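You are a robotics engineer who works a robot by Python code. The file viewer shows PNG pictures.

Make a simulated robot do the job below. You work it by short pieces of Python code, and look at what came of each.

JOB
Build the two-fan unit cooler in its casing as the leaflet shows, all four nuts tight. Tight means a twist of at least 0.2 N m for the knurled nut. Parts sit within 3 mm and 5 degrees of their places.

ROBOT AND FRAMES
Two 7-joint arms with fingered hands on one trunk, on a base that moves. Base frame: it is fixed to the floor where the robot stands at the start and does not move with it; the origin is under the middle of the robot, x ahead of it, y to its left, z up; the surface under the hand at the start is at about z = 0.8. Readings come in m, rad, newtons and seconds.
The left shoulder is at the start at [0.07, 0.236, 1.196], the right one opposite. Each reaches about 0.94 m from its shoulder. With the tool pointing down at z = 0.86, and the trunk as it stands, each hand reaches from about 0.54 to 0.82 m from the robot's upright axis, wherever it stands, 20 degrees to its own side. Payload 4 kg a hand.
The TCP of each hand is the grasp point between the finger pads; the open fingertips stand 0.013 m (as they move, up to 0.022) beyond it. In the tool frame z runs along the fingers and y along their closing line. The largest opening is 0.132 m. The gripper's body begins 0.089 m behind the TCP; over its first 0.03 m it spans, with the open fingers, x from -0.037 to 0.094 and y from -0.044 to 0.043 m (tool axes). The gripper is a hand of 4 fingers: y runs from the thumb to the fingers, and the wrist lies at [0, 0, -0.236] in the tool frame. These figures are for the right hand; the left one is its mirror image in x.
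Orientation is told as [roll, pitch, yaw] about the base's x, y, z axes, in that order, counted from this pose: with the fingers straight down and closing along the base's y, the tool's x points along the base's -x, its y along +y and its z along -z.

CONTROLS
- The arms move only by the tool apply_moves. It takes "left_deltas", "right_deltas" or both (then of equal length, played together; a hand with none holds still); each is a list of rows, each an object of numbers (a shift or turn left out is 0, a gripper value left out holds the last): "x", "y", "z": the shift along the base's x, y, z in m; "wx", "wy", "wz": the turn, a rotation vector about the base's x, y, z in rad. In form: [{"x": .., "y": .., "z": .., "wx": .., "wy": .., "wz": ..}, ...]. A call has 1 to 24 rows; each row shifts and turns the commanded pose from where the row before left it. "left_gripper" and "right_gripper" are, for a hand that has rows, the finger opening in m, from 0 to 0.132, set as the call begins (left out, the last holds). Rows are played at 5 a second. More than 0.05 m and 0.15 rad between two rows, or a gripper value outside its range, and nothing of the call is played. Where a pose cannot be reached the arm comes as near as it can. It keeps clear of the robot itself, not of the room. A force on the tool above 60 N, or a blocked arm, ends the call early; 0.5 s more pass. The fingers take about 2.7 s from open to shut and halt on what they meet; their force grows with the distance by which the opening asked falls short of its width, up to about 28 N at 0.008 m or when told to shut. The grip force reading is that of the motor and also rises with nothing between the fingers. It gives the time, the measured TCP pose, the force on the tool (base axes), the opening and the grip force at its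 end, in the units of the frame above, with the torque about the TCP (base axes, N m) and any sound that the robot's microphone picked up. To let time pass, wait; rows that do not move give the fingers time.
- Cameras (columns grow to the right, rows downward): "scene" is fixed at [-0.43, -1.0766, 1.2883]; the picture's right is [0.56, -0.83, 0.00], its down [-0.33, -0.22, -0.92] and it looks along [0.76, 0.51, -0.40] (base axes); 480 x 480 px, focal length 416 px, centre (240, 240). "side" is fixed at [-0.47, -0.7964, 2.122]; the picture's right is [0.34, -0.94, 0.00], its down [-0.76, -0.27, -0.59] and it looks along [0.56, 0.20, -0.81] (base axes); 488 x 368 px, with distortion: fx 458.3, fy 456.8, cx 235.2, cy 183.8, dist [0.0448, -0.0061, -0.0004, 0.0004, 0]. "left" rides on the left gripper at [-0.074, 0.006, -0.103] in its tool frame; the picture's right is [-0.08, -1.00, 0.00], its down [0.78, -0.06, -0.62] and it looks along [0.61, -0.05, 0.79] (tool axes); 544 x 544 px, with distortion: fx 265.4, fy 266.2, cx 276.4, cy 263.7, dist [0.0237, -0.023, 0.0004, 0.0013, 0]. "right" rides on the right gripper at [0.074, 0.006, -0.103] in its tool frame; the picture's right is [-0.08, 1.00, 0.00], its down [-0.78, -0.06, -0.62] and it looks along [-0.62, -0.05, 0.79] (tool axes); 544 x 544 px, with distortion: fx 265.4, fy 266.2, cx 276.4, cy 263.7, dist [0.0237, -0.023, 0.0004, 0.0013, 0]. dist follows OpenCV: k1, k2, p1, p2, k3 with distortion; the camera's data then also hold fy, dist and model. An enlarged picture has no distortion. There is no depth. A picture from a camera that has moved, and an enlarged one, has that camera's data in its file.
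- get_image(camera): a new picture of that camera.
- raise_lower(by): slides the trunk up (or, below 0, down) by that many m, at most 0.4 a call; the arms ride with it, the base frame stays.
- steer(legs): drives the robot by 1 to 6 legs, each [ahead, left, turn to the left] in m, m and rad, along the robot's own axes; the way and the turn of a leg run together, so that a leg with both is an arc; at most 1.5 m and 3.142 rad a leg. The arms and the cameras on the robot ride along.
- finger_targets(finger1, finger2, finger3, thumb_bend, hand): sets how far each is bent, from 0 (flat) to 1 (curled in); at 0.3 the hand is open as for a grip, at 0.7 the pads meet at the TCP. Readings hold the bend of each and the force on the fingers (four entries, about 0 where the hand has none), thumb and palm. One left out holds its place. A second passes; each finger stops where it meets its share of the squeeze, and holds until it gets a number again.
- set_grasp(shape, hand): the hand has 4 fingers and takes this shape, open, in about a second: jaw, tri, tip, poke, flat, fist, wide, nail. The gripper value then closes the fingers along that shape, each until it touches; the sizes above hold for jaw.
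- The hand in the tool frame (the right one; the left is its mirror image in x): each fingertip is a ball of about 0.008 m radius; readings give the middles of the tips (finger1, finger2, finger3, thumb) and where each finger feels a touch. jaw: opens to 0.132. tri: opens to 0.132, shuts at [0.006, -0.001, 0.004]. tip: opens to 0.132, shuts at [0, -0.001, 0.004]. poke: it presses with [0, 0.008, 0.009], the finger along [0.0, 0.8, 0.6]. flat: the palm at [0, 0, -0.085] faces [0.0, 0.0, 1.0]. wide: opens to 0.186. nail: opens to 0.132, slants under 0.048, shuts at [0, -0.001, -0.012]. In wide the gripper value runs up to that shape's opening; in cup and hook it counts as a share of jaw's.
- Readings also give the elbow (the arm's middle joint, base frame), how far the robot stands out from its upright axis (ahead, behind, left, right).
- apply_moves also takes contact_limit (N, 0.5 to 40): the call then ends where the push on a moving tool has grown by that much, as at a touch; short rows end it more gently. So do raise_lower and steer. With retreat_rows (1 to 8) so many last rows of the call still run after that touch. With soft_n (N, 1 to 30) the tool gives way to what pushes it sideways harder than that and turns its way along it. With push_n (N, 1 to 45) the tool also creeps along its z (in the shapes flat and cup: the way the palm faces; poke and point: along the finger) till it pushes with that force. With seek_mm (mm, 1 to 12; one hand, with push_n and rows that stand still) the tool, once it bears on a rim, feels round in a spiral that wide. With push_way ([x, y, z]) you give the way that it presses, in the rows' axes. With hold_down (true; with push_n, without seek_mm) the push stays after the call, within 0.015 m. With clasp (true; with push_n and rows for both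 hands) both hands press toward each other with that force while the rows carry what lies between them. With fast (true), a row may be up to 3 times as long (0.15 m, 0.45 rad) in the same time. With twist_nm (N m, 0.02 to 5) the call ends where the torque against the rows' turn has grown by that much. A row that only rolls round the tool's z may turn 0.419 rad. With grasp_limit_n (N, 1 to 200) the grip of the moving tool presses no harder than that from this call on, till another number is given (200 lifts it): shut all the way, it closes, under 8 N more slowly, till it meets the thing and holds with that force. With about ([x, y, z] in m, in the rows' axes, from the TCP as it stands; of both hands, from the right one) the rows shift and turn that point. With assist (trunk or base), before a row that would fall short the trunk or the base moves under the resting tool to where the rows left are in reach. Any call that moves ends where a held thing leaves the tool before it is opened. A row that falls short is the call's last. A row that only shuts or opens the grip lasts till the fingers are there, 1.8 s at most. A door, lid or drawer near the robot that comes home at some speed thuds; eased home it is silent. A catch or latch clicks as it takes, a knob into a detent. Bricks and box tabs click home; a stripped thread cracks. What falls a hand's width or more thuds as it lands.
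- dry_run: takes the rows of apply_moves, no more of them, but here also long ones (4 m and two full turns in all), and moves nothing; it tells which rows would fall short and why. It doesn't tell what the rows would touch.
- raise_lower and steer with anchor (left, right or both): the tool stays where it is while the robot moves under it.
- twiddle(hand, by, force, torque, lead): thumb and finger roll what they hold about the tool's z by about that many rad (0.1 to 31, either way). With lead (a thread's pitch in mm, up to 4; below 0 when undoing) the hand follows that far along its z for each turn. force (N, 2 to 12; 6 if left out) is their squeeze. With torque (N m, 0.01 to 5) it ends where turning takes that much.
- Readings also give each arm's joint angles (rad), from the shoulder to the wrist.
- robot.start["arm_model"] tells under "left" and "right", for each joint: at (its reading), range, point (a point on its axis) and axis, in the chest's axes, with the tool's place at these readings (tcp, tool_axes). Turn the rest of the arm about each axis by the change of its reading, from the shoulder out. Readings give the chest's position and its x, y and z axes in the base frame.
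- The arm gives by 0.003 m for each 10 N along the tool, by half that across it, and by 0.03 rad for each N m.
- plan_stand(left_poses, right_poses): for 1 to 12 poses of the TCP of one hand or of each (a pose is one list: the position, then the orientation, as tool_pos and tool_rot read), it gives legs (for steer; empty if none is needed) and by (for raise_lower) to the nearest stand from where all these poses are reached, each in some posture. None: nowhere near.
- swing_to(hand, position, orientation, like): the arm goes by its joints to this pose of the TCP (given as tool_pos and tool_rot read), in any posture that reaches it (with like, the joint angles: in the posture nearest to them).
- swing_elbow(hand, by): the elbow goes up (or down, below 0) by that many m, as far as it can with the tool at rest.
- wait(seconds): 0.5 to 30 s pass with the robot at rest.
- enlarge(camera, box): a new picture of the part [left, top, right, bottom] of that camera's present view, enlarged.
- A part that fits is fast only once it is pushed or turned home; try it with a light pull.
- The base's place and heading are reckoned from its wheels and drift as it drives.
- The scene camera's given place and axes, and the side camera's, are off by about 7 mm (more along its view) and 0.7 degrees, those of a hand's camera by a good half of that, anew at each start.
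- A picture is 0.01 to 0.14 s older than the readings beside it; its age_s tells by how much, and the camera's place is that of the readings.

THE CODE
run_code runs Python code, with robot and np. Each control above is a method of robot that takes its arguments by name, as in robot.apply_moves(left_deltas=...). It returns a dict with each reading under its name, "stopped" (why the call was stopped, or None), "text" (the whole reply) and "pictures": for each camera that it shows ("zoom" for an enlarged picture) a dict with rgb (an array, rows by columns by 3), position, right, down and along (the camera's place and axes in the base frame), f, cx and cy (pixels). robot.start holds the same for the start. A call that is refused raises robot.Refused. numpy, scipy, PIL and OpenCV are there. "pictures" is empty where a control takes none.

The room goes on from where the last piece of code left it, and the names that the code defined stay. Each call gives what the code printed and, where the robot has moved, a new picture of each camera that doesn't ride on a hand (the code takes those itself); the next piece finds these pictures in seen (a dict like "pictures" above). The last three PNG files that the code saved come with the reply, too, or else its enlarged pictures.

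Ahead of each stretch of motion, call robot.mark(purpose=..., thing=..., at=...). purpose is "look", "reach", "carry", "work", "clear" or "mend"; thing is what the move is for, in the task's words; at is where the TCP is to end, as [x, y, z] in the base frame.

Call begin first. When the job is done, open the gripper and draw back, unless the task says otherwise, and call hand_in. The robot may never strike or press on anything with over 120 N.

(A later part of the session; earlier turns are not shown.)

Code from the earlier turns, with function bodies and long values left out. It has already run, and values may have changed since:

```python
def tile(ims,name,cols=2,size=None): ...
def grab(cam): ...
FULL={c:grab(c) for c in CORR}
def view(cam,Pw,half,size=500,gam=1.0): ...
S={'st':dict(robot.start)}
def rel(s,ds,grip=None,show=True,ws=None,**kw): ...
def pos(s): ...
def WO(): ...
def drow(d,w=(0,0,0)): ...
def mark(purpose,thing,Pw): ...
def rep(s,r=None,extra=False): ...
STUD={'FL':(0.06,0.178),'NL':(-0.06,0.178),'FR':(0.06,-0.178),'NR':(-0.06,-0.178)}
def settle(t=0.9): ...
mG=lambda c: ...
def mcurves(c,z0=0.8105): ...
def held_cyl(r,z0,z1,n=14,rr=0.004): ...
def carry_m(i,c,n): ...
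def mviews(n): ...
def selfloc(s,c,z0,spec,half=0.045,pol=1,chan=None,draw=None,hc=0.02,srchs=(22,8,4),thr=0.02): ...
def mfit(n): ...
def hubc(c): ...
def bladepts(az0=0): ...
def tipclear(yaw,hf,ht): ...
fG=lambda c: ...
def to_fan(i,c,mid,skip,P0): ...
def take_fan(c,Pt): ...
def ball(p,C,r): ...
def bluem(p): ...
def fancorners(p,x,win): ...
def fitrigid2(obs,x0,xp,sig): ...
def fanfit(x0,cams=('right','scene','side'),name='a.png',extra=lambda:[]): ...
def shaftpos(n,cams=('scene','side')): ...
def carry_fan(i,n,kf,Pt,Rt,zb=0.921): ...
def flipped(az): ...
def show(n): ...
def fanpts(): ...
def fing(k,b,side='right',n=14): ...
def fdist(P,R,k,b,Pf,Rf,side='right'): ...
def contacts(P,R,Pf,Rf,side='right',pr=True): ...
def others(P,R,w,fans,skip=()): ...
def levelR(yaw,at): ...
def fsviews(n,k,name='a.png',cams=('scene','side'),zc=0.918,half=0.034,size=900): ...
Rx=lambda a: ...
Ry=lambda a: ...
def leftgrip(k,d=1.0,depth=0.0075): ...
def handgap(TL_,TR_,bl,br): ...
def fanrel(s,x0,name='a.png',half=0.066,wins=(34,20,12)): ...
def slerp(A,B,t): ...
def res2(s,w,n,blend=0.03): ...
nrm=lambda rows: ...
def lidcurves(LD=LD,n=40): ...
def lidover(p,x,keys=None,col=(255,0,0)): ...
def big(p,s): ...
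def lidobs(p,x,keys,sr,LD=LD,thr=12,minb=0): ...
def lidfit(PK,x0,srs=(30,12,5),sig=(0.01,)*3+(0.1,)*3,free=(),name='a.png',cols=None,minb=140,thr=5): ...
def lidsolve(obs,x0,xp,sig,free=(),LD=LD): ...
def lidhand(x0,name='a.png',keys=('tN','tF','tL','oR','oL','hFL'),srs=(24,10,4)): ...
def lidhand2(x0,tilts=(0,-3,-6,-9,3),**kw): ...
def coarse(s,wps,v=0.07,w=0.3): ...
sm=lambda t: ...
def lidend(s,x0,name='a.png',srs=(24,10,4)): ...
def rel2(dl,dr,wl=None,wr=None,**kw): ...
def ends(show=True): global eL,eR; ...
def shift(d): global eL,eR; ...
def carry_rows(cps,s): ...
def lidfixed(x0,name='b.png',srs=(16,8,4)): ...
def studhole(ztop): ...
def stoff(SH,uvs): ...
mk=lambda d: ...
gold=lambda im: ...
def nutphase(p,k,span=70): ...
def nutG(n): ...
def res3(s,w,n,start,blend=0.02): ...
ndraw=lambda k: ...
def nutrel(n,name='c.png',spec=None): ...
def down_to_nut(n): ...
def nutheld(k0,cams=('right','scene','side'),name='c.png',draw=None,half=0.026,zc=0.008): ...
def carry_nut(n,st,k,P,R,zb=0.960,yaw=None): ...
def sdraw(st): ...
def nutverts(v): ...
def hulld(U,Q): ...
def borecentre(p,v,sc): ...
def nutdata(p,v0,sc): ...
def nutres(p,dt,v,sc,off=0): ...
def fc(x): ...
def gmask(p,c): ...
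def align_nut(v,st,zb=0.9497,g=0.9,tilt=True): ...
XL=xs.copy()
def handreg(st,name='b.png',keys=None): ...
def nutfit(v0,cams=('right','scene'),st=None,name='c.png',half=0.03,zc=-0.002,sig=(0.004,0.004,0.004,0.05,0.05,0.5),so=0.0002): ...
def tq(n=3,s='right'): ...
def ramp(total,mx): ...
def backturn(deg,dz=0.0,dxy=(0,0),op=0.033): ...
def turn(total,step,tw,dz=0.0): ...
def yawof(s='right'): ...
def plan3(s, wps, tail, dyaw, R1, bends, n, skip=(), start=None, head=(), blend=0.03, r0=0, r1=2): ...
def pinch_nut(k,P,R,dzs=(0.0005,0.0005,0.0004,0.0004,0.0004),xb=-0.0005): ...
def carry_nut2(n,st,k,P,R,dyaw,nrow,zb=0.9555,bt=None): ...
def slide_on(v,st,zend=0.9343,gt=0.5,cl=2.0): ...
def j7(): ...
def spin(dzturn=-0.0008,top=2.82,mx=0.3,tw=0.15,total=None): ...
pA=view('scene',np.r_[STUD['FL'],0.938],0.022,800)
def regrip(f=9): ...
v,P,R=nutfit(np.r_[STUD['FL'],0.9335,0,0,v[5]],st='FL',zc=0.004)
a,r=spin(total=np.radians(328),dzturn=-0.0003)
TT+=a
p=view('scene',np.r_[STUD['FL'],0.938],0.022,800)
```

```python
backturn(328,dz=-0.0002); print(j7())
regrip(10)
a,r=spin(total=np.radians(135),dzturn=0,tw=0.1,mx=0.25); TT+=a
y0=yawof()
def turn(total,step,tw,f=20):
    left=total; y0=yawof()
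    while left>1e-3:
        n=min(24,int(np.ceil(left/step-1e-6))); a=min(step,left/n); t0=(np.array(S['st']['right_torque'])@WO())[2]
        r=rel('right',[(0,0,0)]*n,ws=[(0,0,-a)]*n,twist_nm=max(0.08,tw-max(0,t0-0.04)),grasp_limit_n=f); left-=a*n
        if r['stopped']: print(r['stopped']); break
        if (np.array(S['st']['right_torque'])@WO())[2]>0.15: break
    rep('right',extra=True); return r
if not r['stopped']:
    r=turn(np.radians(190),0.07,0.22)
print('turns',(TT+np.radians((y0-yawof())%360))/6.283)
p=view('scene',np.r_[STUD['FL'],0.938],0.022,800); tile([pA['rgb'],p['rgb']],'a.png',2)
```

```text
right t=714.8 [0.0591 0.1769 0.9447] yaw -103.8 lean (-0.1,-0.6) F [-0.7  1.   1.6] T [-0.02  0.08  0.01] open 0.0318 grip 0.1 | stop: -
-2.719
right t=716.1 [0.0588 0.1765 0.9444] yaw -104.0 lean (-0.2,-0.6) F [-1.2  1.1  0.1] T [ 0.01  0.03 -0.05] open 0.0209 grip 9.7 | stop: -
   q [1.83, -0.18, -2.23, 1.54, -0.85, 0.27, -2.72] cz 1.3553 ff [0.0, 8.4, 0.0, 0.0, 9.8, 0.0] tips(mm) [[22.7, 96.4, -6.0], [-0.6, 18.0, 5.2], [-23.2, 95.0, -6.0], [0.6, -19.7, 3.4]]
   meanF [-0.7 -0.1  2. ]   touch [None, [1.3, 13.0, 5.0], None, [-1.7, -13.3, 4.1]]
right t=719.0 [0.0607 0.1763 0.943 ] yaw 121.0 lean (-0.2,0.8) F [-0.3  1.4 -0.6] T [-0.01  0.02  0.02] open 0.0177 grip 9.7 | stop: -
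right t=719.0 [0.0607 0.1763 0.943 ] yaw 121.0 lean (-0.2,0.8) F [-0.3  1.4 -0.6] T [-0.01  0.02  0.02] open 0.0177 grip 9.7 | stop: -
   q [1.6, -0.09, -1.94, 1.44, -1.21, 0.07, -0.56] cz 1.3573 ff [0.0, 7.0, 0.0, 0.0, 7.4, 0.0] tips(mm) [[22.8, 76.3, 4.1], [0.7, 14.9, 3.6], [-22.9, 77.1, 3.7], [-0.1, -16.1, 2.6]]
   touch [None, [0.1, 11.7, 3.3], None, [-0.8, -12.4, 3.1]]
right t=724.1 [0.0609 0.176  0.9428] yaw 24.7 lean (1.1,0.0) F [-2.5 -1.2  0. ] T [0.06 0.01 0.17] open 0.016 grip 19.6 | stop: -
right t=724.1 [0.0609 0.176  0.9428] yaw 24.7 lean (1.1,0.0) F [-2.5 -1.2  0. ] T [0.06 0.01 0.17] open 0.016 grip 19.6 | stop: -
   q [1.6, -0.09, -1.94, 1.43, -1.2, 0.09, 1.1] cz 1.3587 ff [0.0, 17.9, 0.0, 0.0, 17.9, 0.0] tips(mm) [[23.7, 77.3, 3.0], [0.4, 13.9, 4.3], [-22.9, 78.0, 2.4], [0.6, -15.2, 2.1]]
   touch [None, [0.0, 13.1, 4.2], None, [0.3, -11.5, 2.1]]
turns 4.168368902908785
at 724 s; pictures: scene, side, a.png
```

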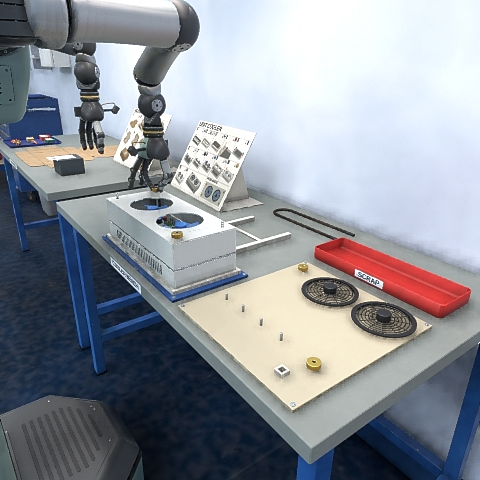

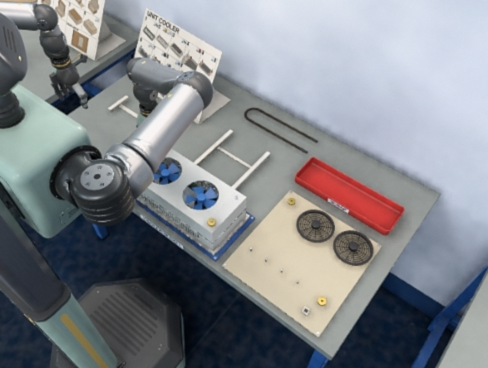

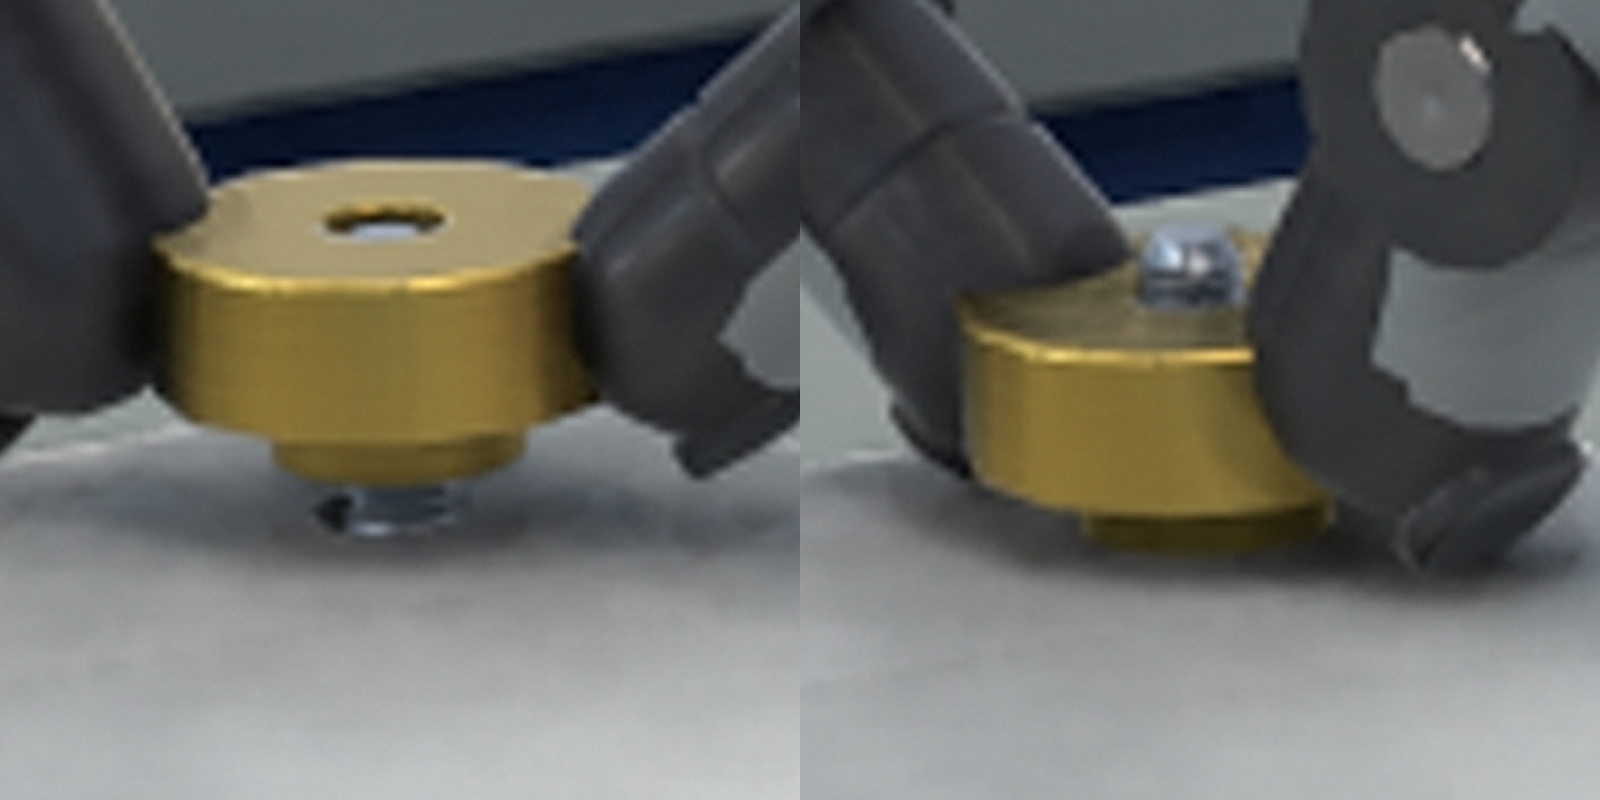

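```python
def hv(st):
    FULL['right']=grab('right'); return view('right',np.r_[STUD[st],0.936],0.03,800)
q0=hv('FL')
r=rel('right',[(0,0,0)]*4,ws=[(0,0,-0.05)]*4,twist_nm=0.2); rep('right',extra=True)
q=hv('FL'); tile([q0['rgb'],q['rgb']],'b.png',2); tq(1)
```

```text
right t=725.2 [0.0608 0.1759 0.9428] yaw 13.6 lean (0.8,-0.1) F [-2.7 -1.9  0.1] T [-0.02 -0.02  0.17] open 0.016 grip 20.4 | stop: -
right t=725.2 [0.0608 0.1759 0.9428] yaw 13.6 lean (0.8,-0.1) F [-2.7 -1.9  0.1] T [-0.02 -0.02  0.17] open 0.016 grip 20.4 | stop: -
   q [1.57, -0.08, -1.91, 1.42, -1.23, 0.06, 1.28] cz 1.3585 ff [0.1, 18.0, 0.1, 0.0, 18.6, 0.1] tips(mm) [[23.7, 77.3, 3.0], [0.4, 13.9, 4.3], [-22.9, 78.0, 2.4], [0.6, -15.2, 2.1]]
   touch [None, [-0.3, 13.5, 4.1], None, [1.0, -12.4, 1.7]]
T [0.15] mean [0.036 0.077 0.15 ] F [-2.4 -1.5 -0.1]
at 726 s; pictures: scene, side, b.png
```

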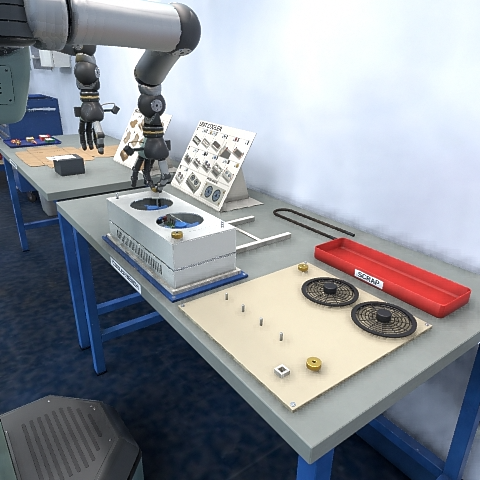

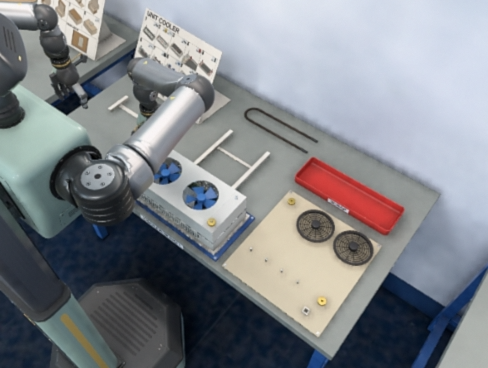

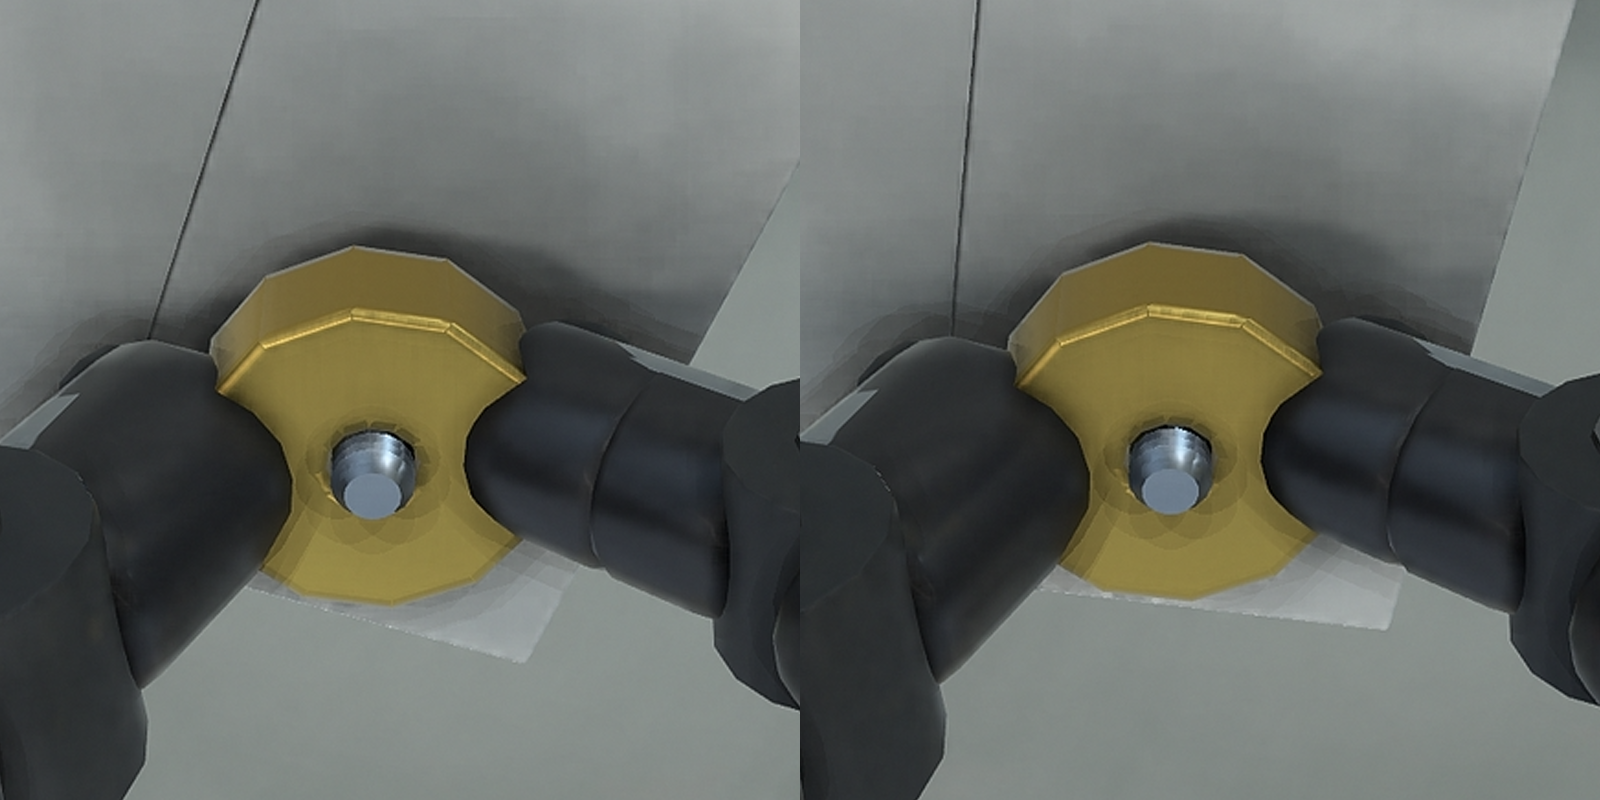

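```python
q0=q
r=rel('right',[(0,0,0)]*8,ws=[(0,0,-0.05)]*8,twist_nm=0.15); rep('right',extra=True)
q=hv('FL'); tile([q0['rgb'],q['rgb']],'b.png',2); tq(1)
```

```text
right t=727.7 [0.0609 0.1764 0.9433] yaw -9.3 lean (1.0,-0.1) F [-0.8 -2.  -0.5] T [-0.02  0.02  0.24] open 0.0159 grip 20.4 | stop: -
right t=727.7 [0.0609 0.1764 0.9433] yaw -9.3 lean (1.0,-0.1) F [-0.8 -2.  -0.5] T [-0.02  0.02  0.24] open 0.0159 grip 20.4 | stop: -
   q [1.57, -0.08, -1.9, 1.42, -1.24, 0.06, 1.68] cz 1.3589 ff [0.0, 17.5, 0.1, 0.0, 19.6, 0.0] tips(mm) [[23.0, 77.3, 4.0], [0.4, 13.9, 4.3], [-22.9, 78.0, 2.4], [-0.2, -16.3, 2.7]]
   touch [None, [-0.1, 11.8, 3.6], None, [1.2, -12.0, 2.5]]
T [0.2] mean [0.019 0.007 0.2  ] F [-0.4 -2.4 -0.1]
at 728 s; pictures: scene, side, b.png
```

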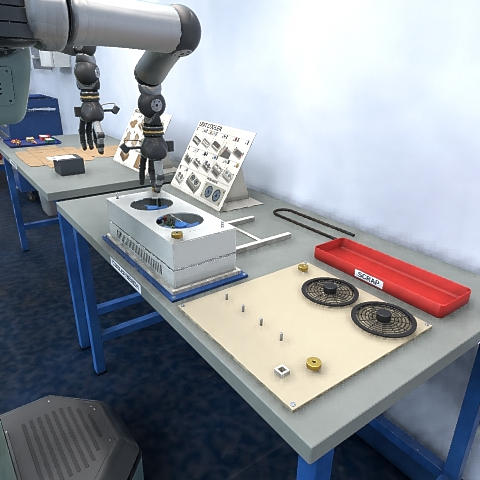

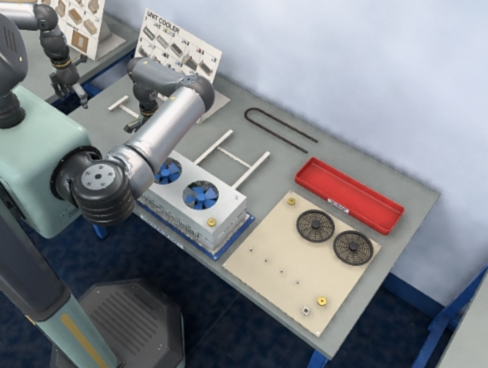

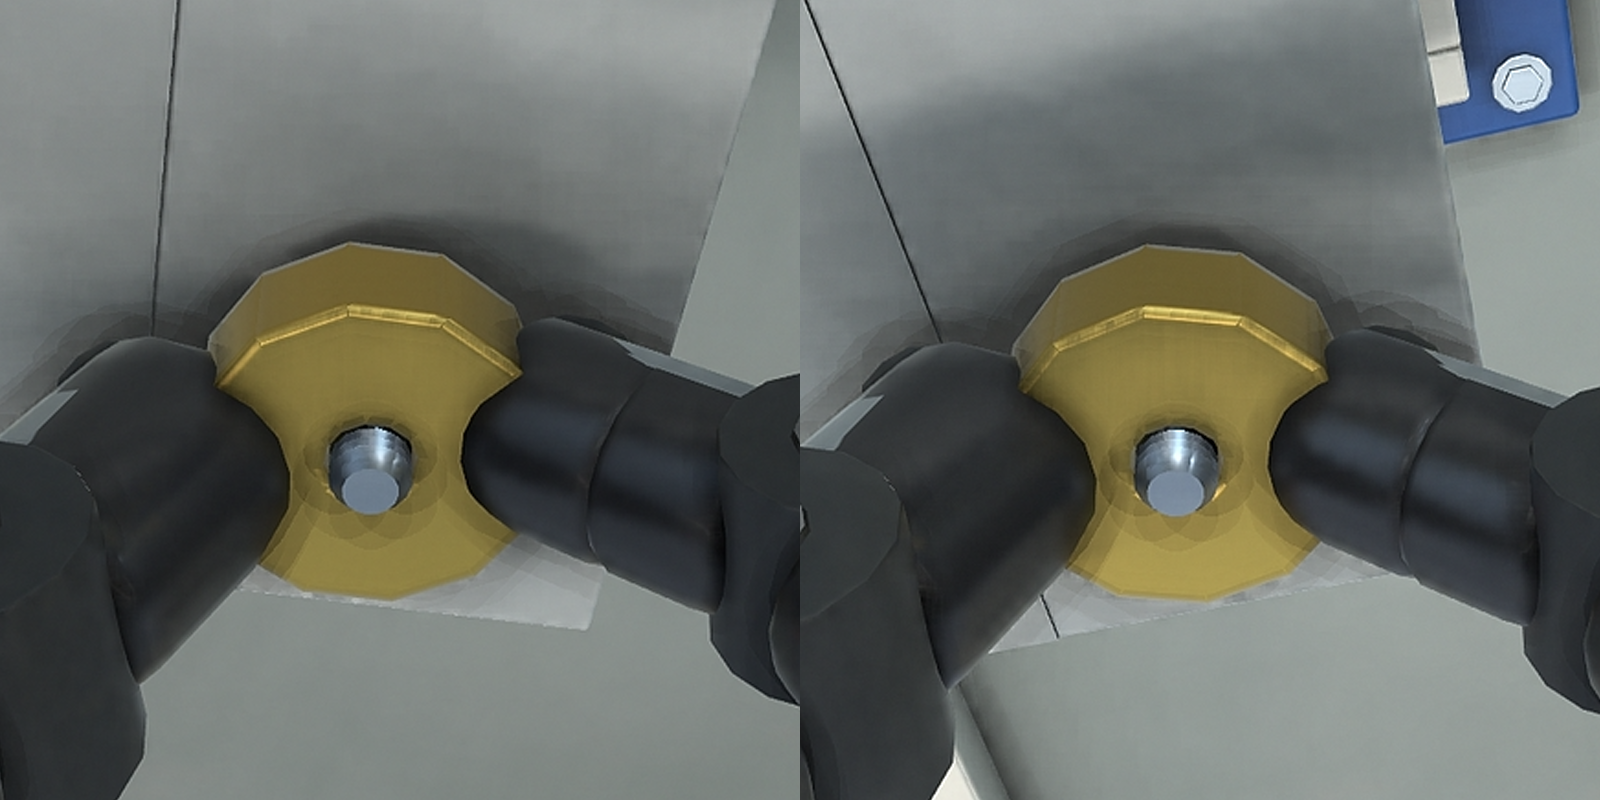

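```python
q0=q
r=rel('right',[(0,0,0)]*10,ws=[(0,0,-0.055)]*10,twist_nm=0.14); rep('right',extra=True)
q=hv('FL'); tile([q0['rgb'],q['rgb']],'b.png',2); tq(2)
```

```text
right t=730.8 [0.0609 0.1764 0.9427] yaw -40.6 lean (0.6,-0.7) F [-2.  -1.7 -0.1] T [ 0.02 -0.    0.17] open 0.0158 grip 19.8 | stop: -
right t=730.8 [0.0609 0.1764 0.9427] yaw -40.6 lean (0.6,-0.7) F [-2.  -1.7 -0.1] T [ 0.02 -0.    0.17] open 0.0158 grip 19.8 | stop: -
   q [1.58, -0.07, -1.92, 1.44, -1.21, 0.06, 2.24] cz 1.3602 ff [0.0, 18.3, 0.1, 0.0, 20.3, 0.0] tips(mm) [[23.0, 77.3, 4.0], [0.4, 13.9, 4.3], [-22.9, 78.0, 2.4], [-0.2, -16.3, 2.7]]
   touch [None, [-0.4, 12.6, 4.8], None, [1.4, -13.0, 2.8]]
T [0.19 0.19] mean [ 0.007 -0.019  0.19 ] F [-1.4 -1.6 -0. ]
at 732 s; pictures: scene, side, b.png
```

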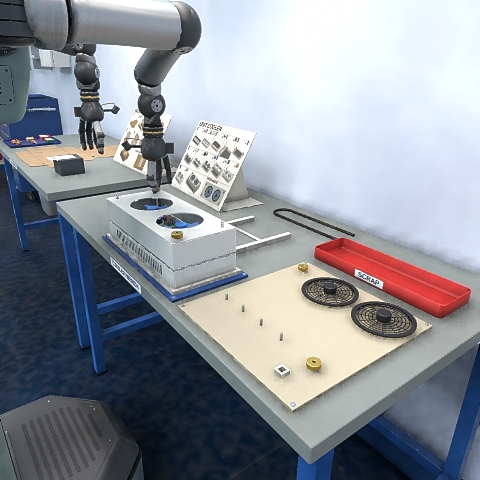

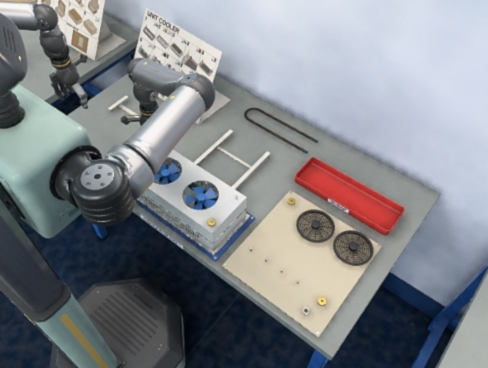

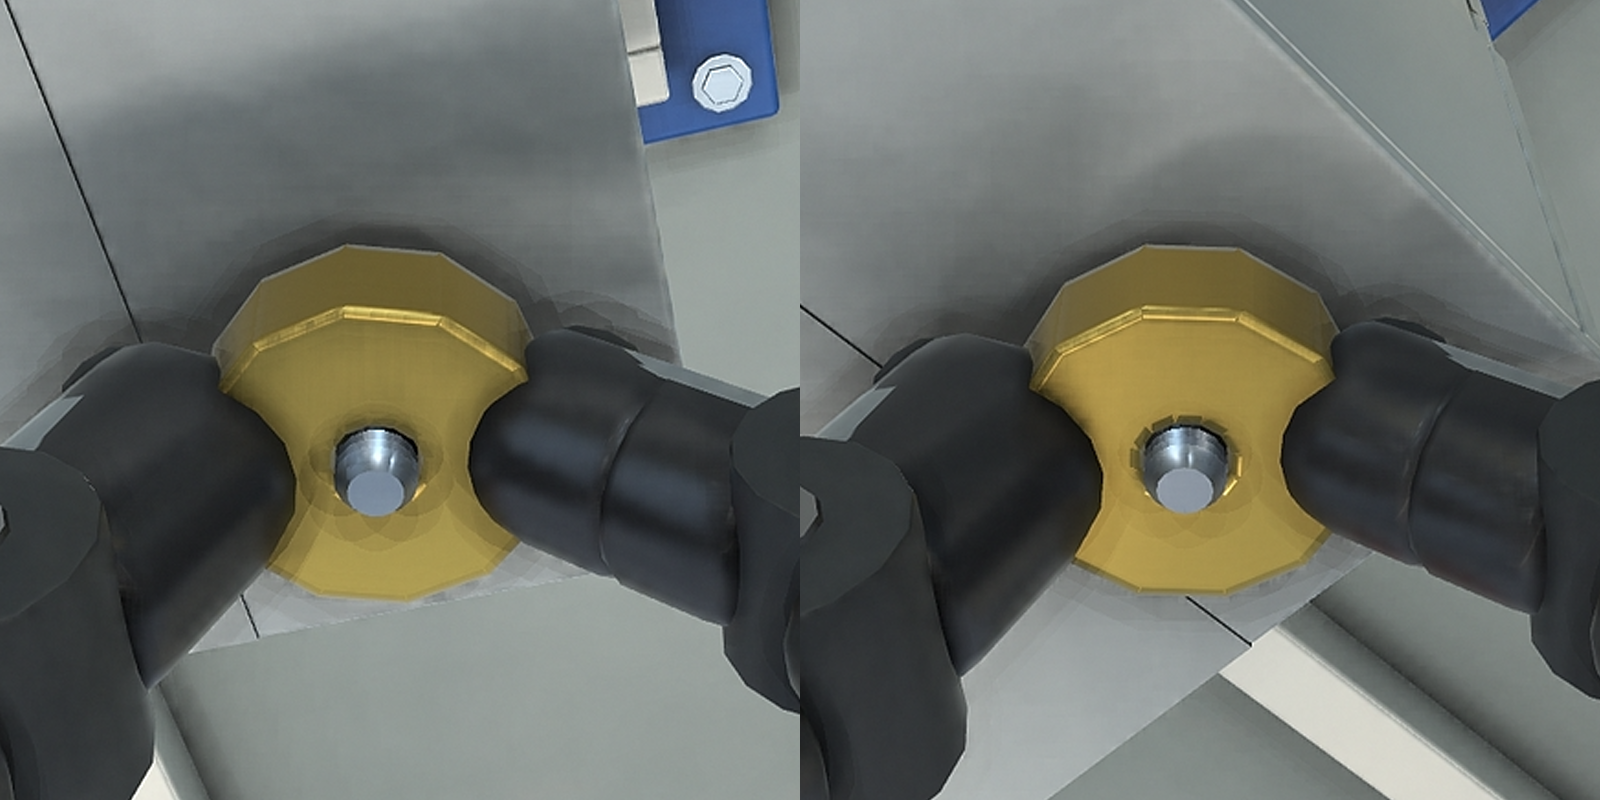

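```python
q0=q
r=rel('right',[(0,0,0)]*12,ws=[(0,0,-0.052)]*12,twist_nm=0.12); rep('right',extra=True)
q=hv('FL'); tile([q0['rgb'],q['rgb']],'b.png',2); tq(2)
p_old=p; p=view('scene',np.r_[STUD['FL'],0.938],0.022,800); tile([p_old['rgb'],p['rgb']],'a.png',2)
```

```text
right t=734.5 [0.0614 0.1677 0.9422] yaw -76.7 lean (0.0,-0.3) F [  3.1 -15.1   0.3] T [-0.04 -0.04  0.12] open 0.0111 grip 19.8 | stop: -
right t=734.5 [0.0614 0.1677 0.9422] yaw -76.7 lean (0.0,-0.3) F [  3.1 -15.1   0.3] T [-0.04 -0.04  0.12] open 0.0111 grip 19.8 | stop: -
   q [1.52, -0.04, -1.83, 1.44, -1.3, -0.02, 2.83] cz 1.3598 ff [0.1, 13.4, 0.0, 0.0, 17.6, 0.0] tips(mm) [[23.0, 77.3, 4.0], [-0.6, 7.2, 3.0], [-22.9, 78.0, 2.4], [0.1, -12.0, 1.6]]
   touch [None, [2.0, 6.8, 3.6], None, [3.9, -9.4, 1.8]]
T [0.14 0.08] mean [-0.029 -0.037  0.11 ] F [  2.7 -15.5   0.1]
at 735 s; pictures: scene, side, b.png, a.png
```

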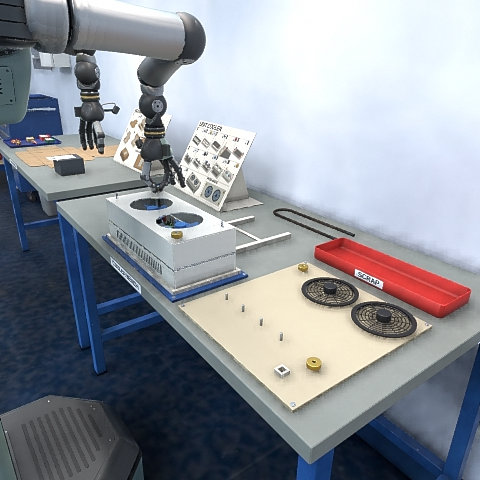

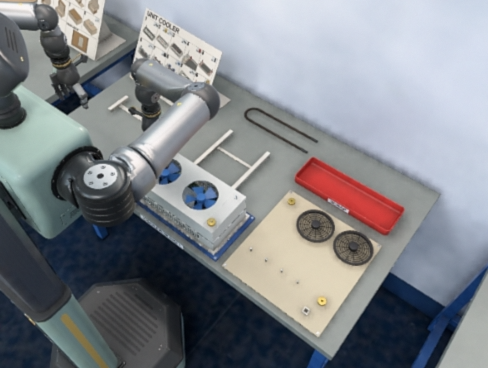

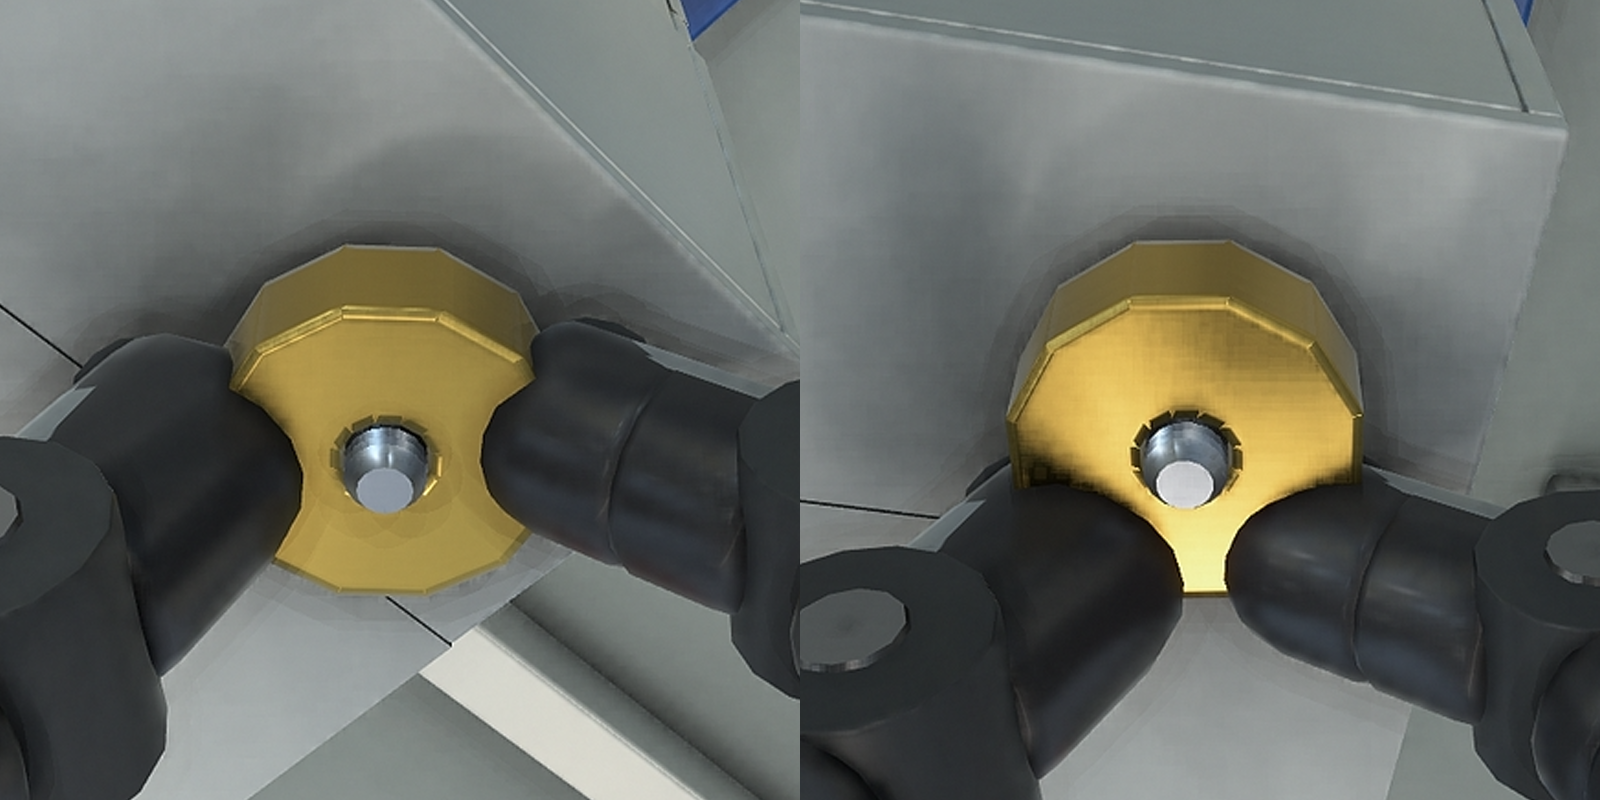

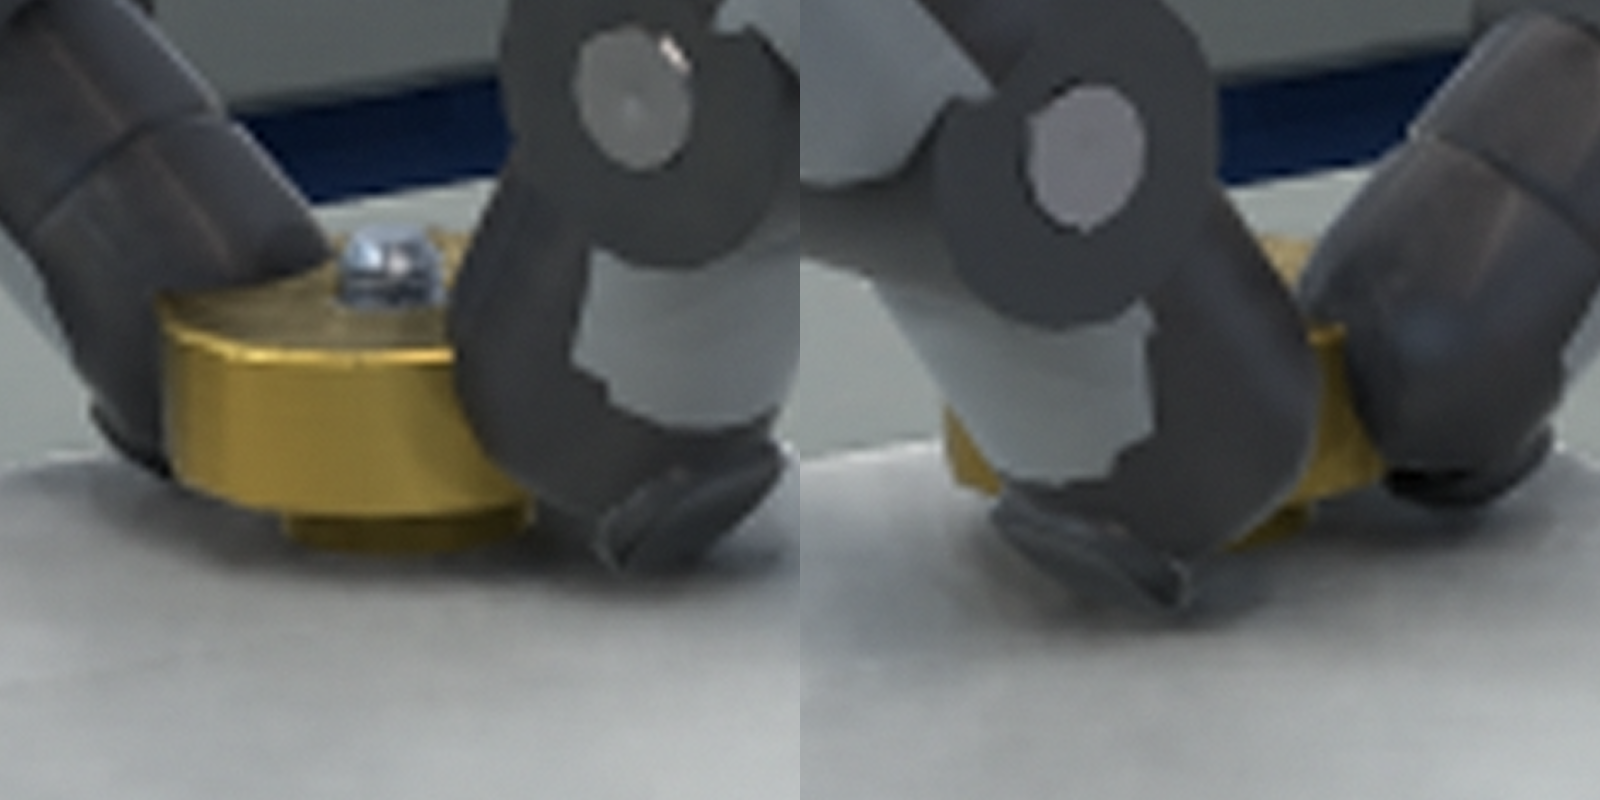

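```python
mark('work','knurled nut 2',np.r_[STUD['FL'],0.944])
rel('right',[(0,0,0.0005)],grip=0.034); rep('right',extra=True)
ws=ramp(np.radians(120),0.33)
rel('right',[(0,0,0)]*len(ws),ws=[(0,0,w) for w in ws]); settle(); rep('right',extra=True)
v,P,R=nutfit(np.r_[STUD['FL'],0.931,0,0,np.radians((yawof()+10)%30)],st='FL',zc=0.004); print(P,pos('right'))
p=view('scene',np.r_[STUD['FL'],0.938],0.022,800); pn=view('scene',np.r_[STUD['NR'],0.938],0.022,800); tile([p['rgb'],pn['rgb']],'a.png',2)
```

```text
right t=737.2 [0.0585 0.1754 0.9435] yaw -76.9 lean (0.1,-0.8) F [ 0.2 -0.5  0.2] T [-0.01  0.02  0.01] open 0.0351 grip 0.0 | stop: -
right t=737.2 [0.0585 0.1754 0.9435] yaw -76.9 lean (0.1,-0.8) F [ 0.2 -0.5  0.2] T [-0.01  0.02  0.01] open 0.0351 grip 0.0 | stop: -
   q [1.52, -0.05, -1.83, 1.43, -1.3, -0.02, 2.84] cz 1.3597 ff [0.0, 0.0, 0.0, 0.1, 0.0, 0.1] tips(mm) [[22.9, 101.9, -12.8], [0.6, 24.9, 5.5], [-22.7, 102.4, -12.0], [0.0, -27.5, 3.2]]
right t=739.3 [0.0592 0.1751 0.9434] yaw 43.5 lean (0.5,0.8) F [ 1.3 -0.5  0.2] T [ 0.02  0.02 -0.02] open 0.034 grip 0.1 | stop: -
right t=739.3 [0.0592 0.1751 0.9434] yaw 43.5 lean (0.5,0.8) F [ 1.3 -0.5  0.2] T [ 0.02  0.02 -0.02] open 0.034 grip 0.1 | stop: -
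   q [1.76, -0.17, -2.16, 1.48, -0.97, 0.25, 0.92] cz 1.3603 ff [0.0, 0.1, 0.0, 0.1, 0.1, 0.0] tips(mm) [[22.9, 101.9, -12.8], [0.6, 24.9, 5.5], [-22.9, 102.5, -11.7], [0.0, -27.5, 3.2]]
hand offset [ 0.04 -1.49 -0.51] [-0.16 -0.1   0.13] sd [0.26 0.1  0.44] [0.15 0.16 0.15] n 46 inl 46 med 0.05 {}
nut base [0.0596 0.1788 0.9314] tilt [0.4 1.9] phase 7.7 sd [0.25 0.32 0.27 0.53 0.56 1.1 ] | in tool [-0.78  2.6  13.33] [-0.6  1.1]
[0.061  0.1766 0.9447] [0.0592 0.1751 0.9434]
at 739 s; pictures: scene, side, b.png, c.png, a.png
```

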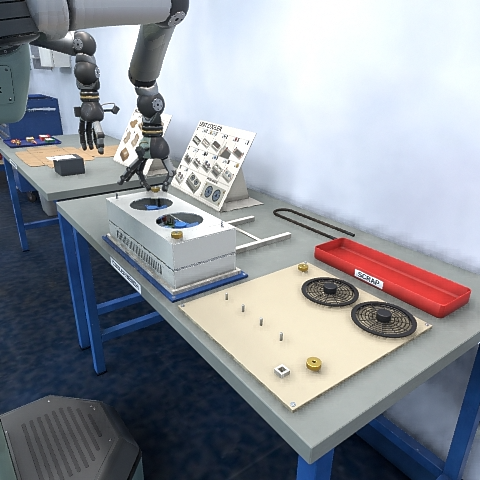

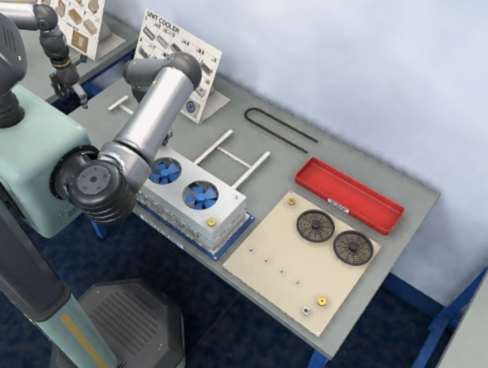

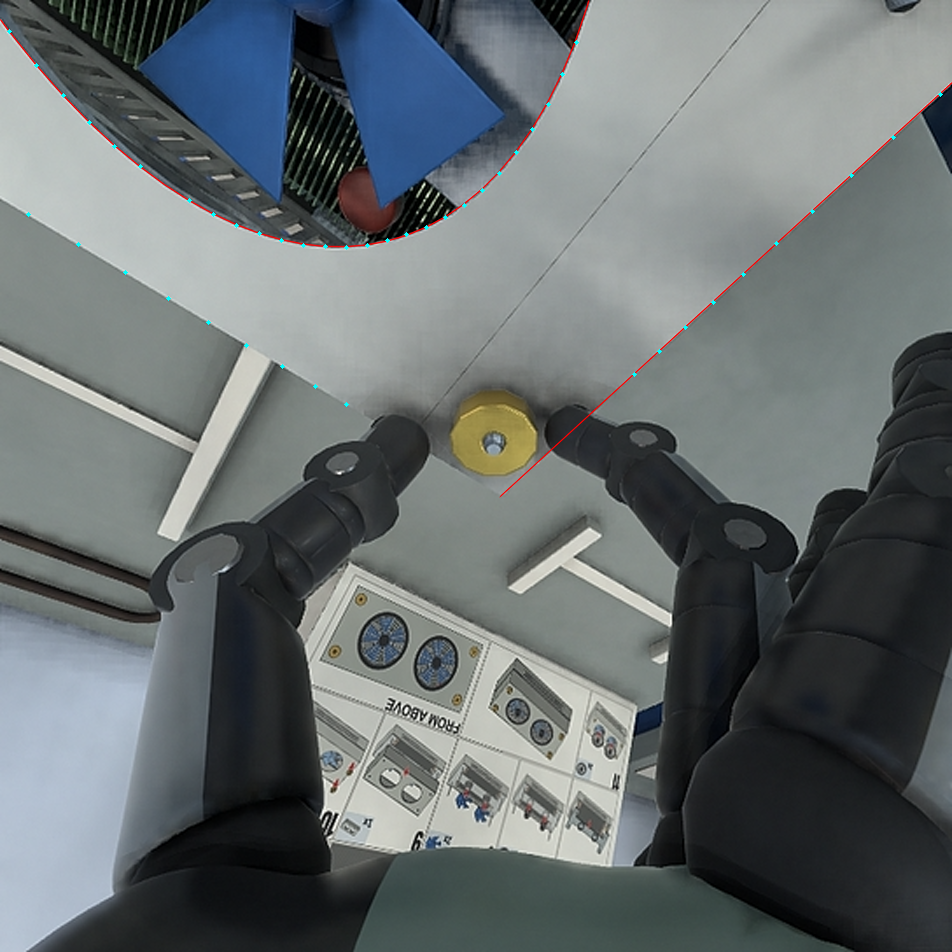

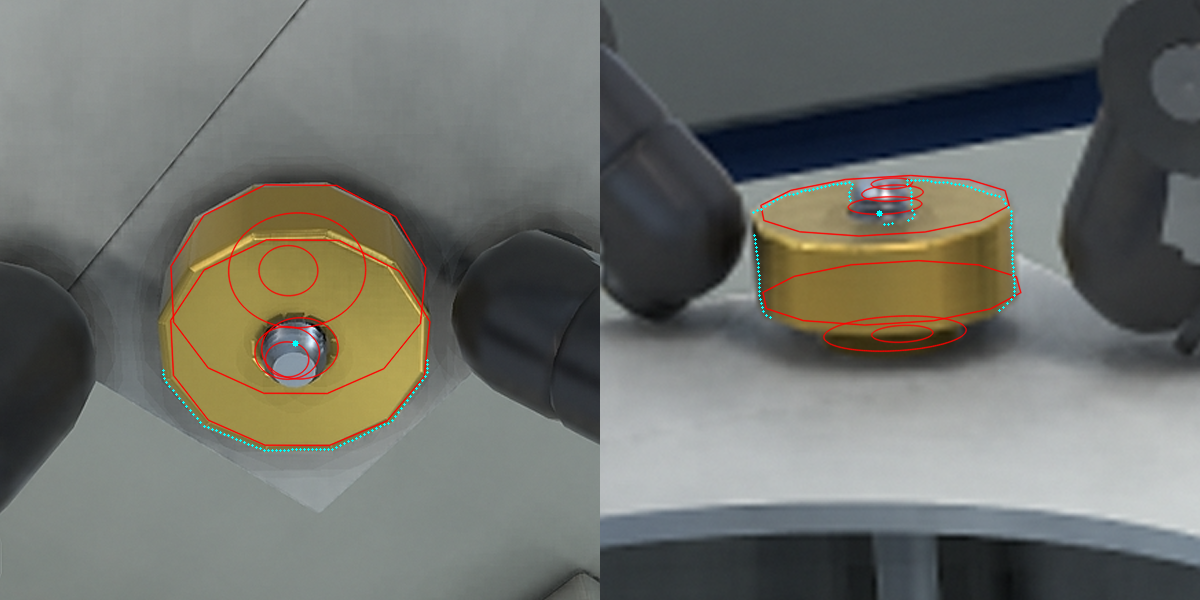

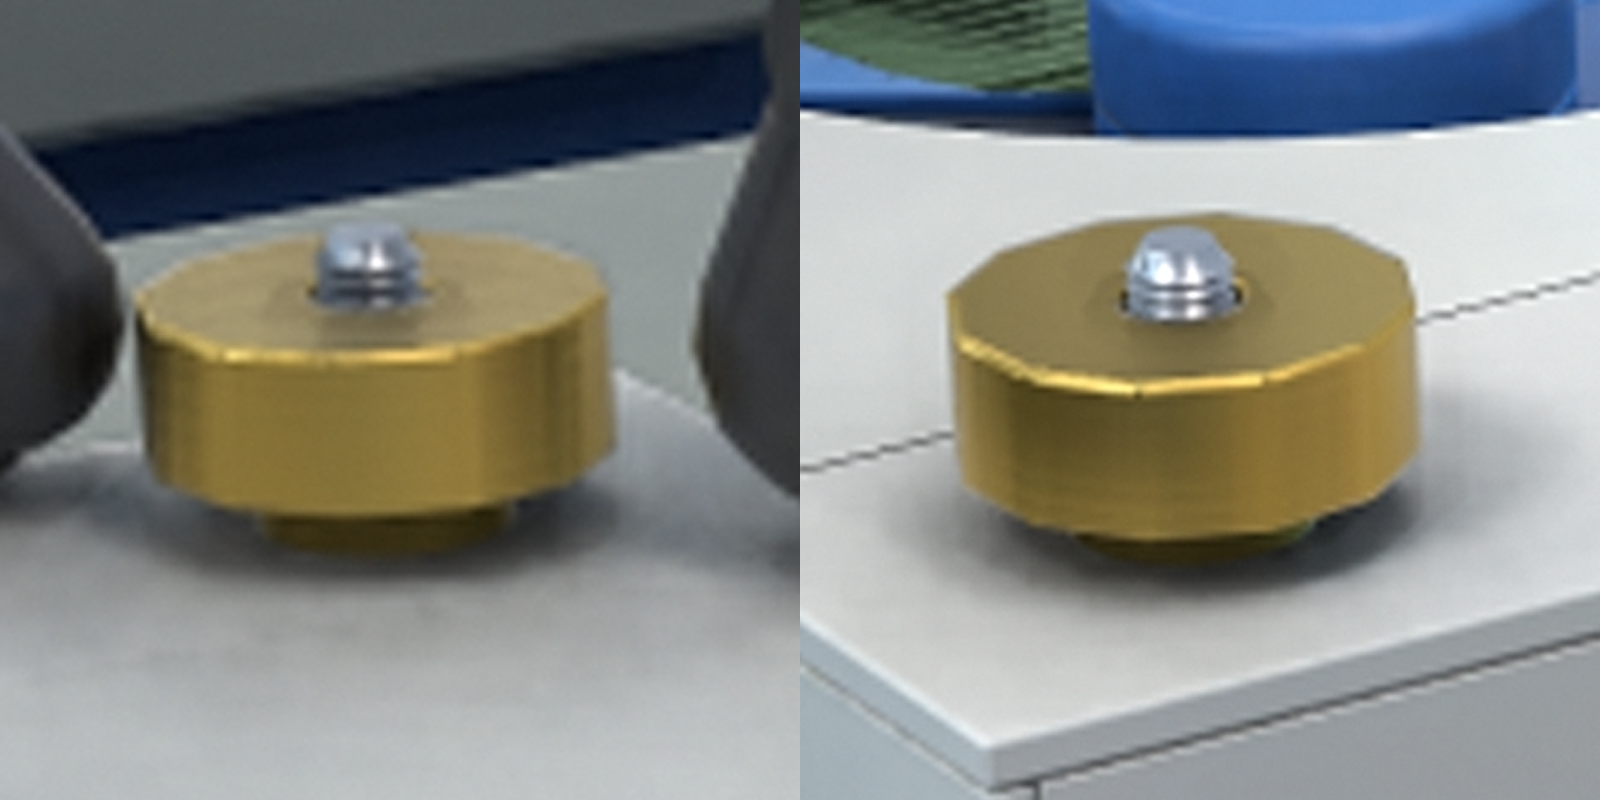

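```python
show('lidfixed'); print(XL)
XL0=XL.copy()
xn=lidfixed(XL); print(np.round((xn-XL0)[:3]*1000,2),np.round(np.degrees((xn-XL0)[3:]),2))
```

```text
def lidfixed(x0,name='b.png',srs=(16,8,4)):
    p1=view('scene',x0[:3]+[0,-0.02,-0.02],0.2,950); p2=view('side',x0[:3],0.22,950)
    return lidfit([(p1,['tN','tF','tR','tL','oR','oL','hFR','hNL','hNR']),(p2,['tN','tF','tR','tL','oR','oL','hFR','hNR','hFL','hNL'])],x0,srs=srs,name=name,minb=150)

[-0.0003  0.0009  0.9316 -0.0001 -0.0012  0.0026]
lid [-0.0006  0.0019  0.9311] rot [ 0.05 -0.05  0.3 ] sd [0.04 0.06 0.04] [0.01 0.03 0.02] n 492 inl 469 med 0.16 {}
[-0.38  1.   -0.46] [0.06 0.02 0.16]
at 739 s; pictures: b.png
```

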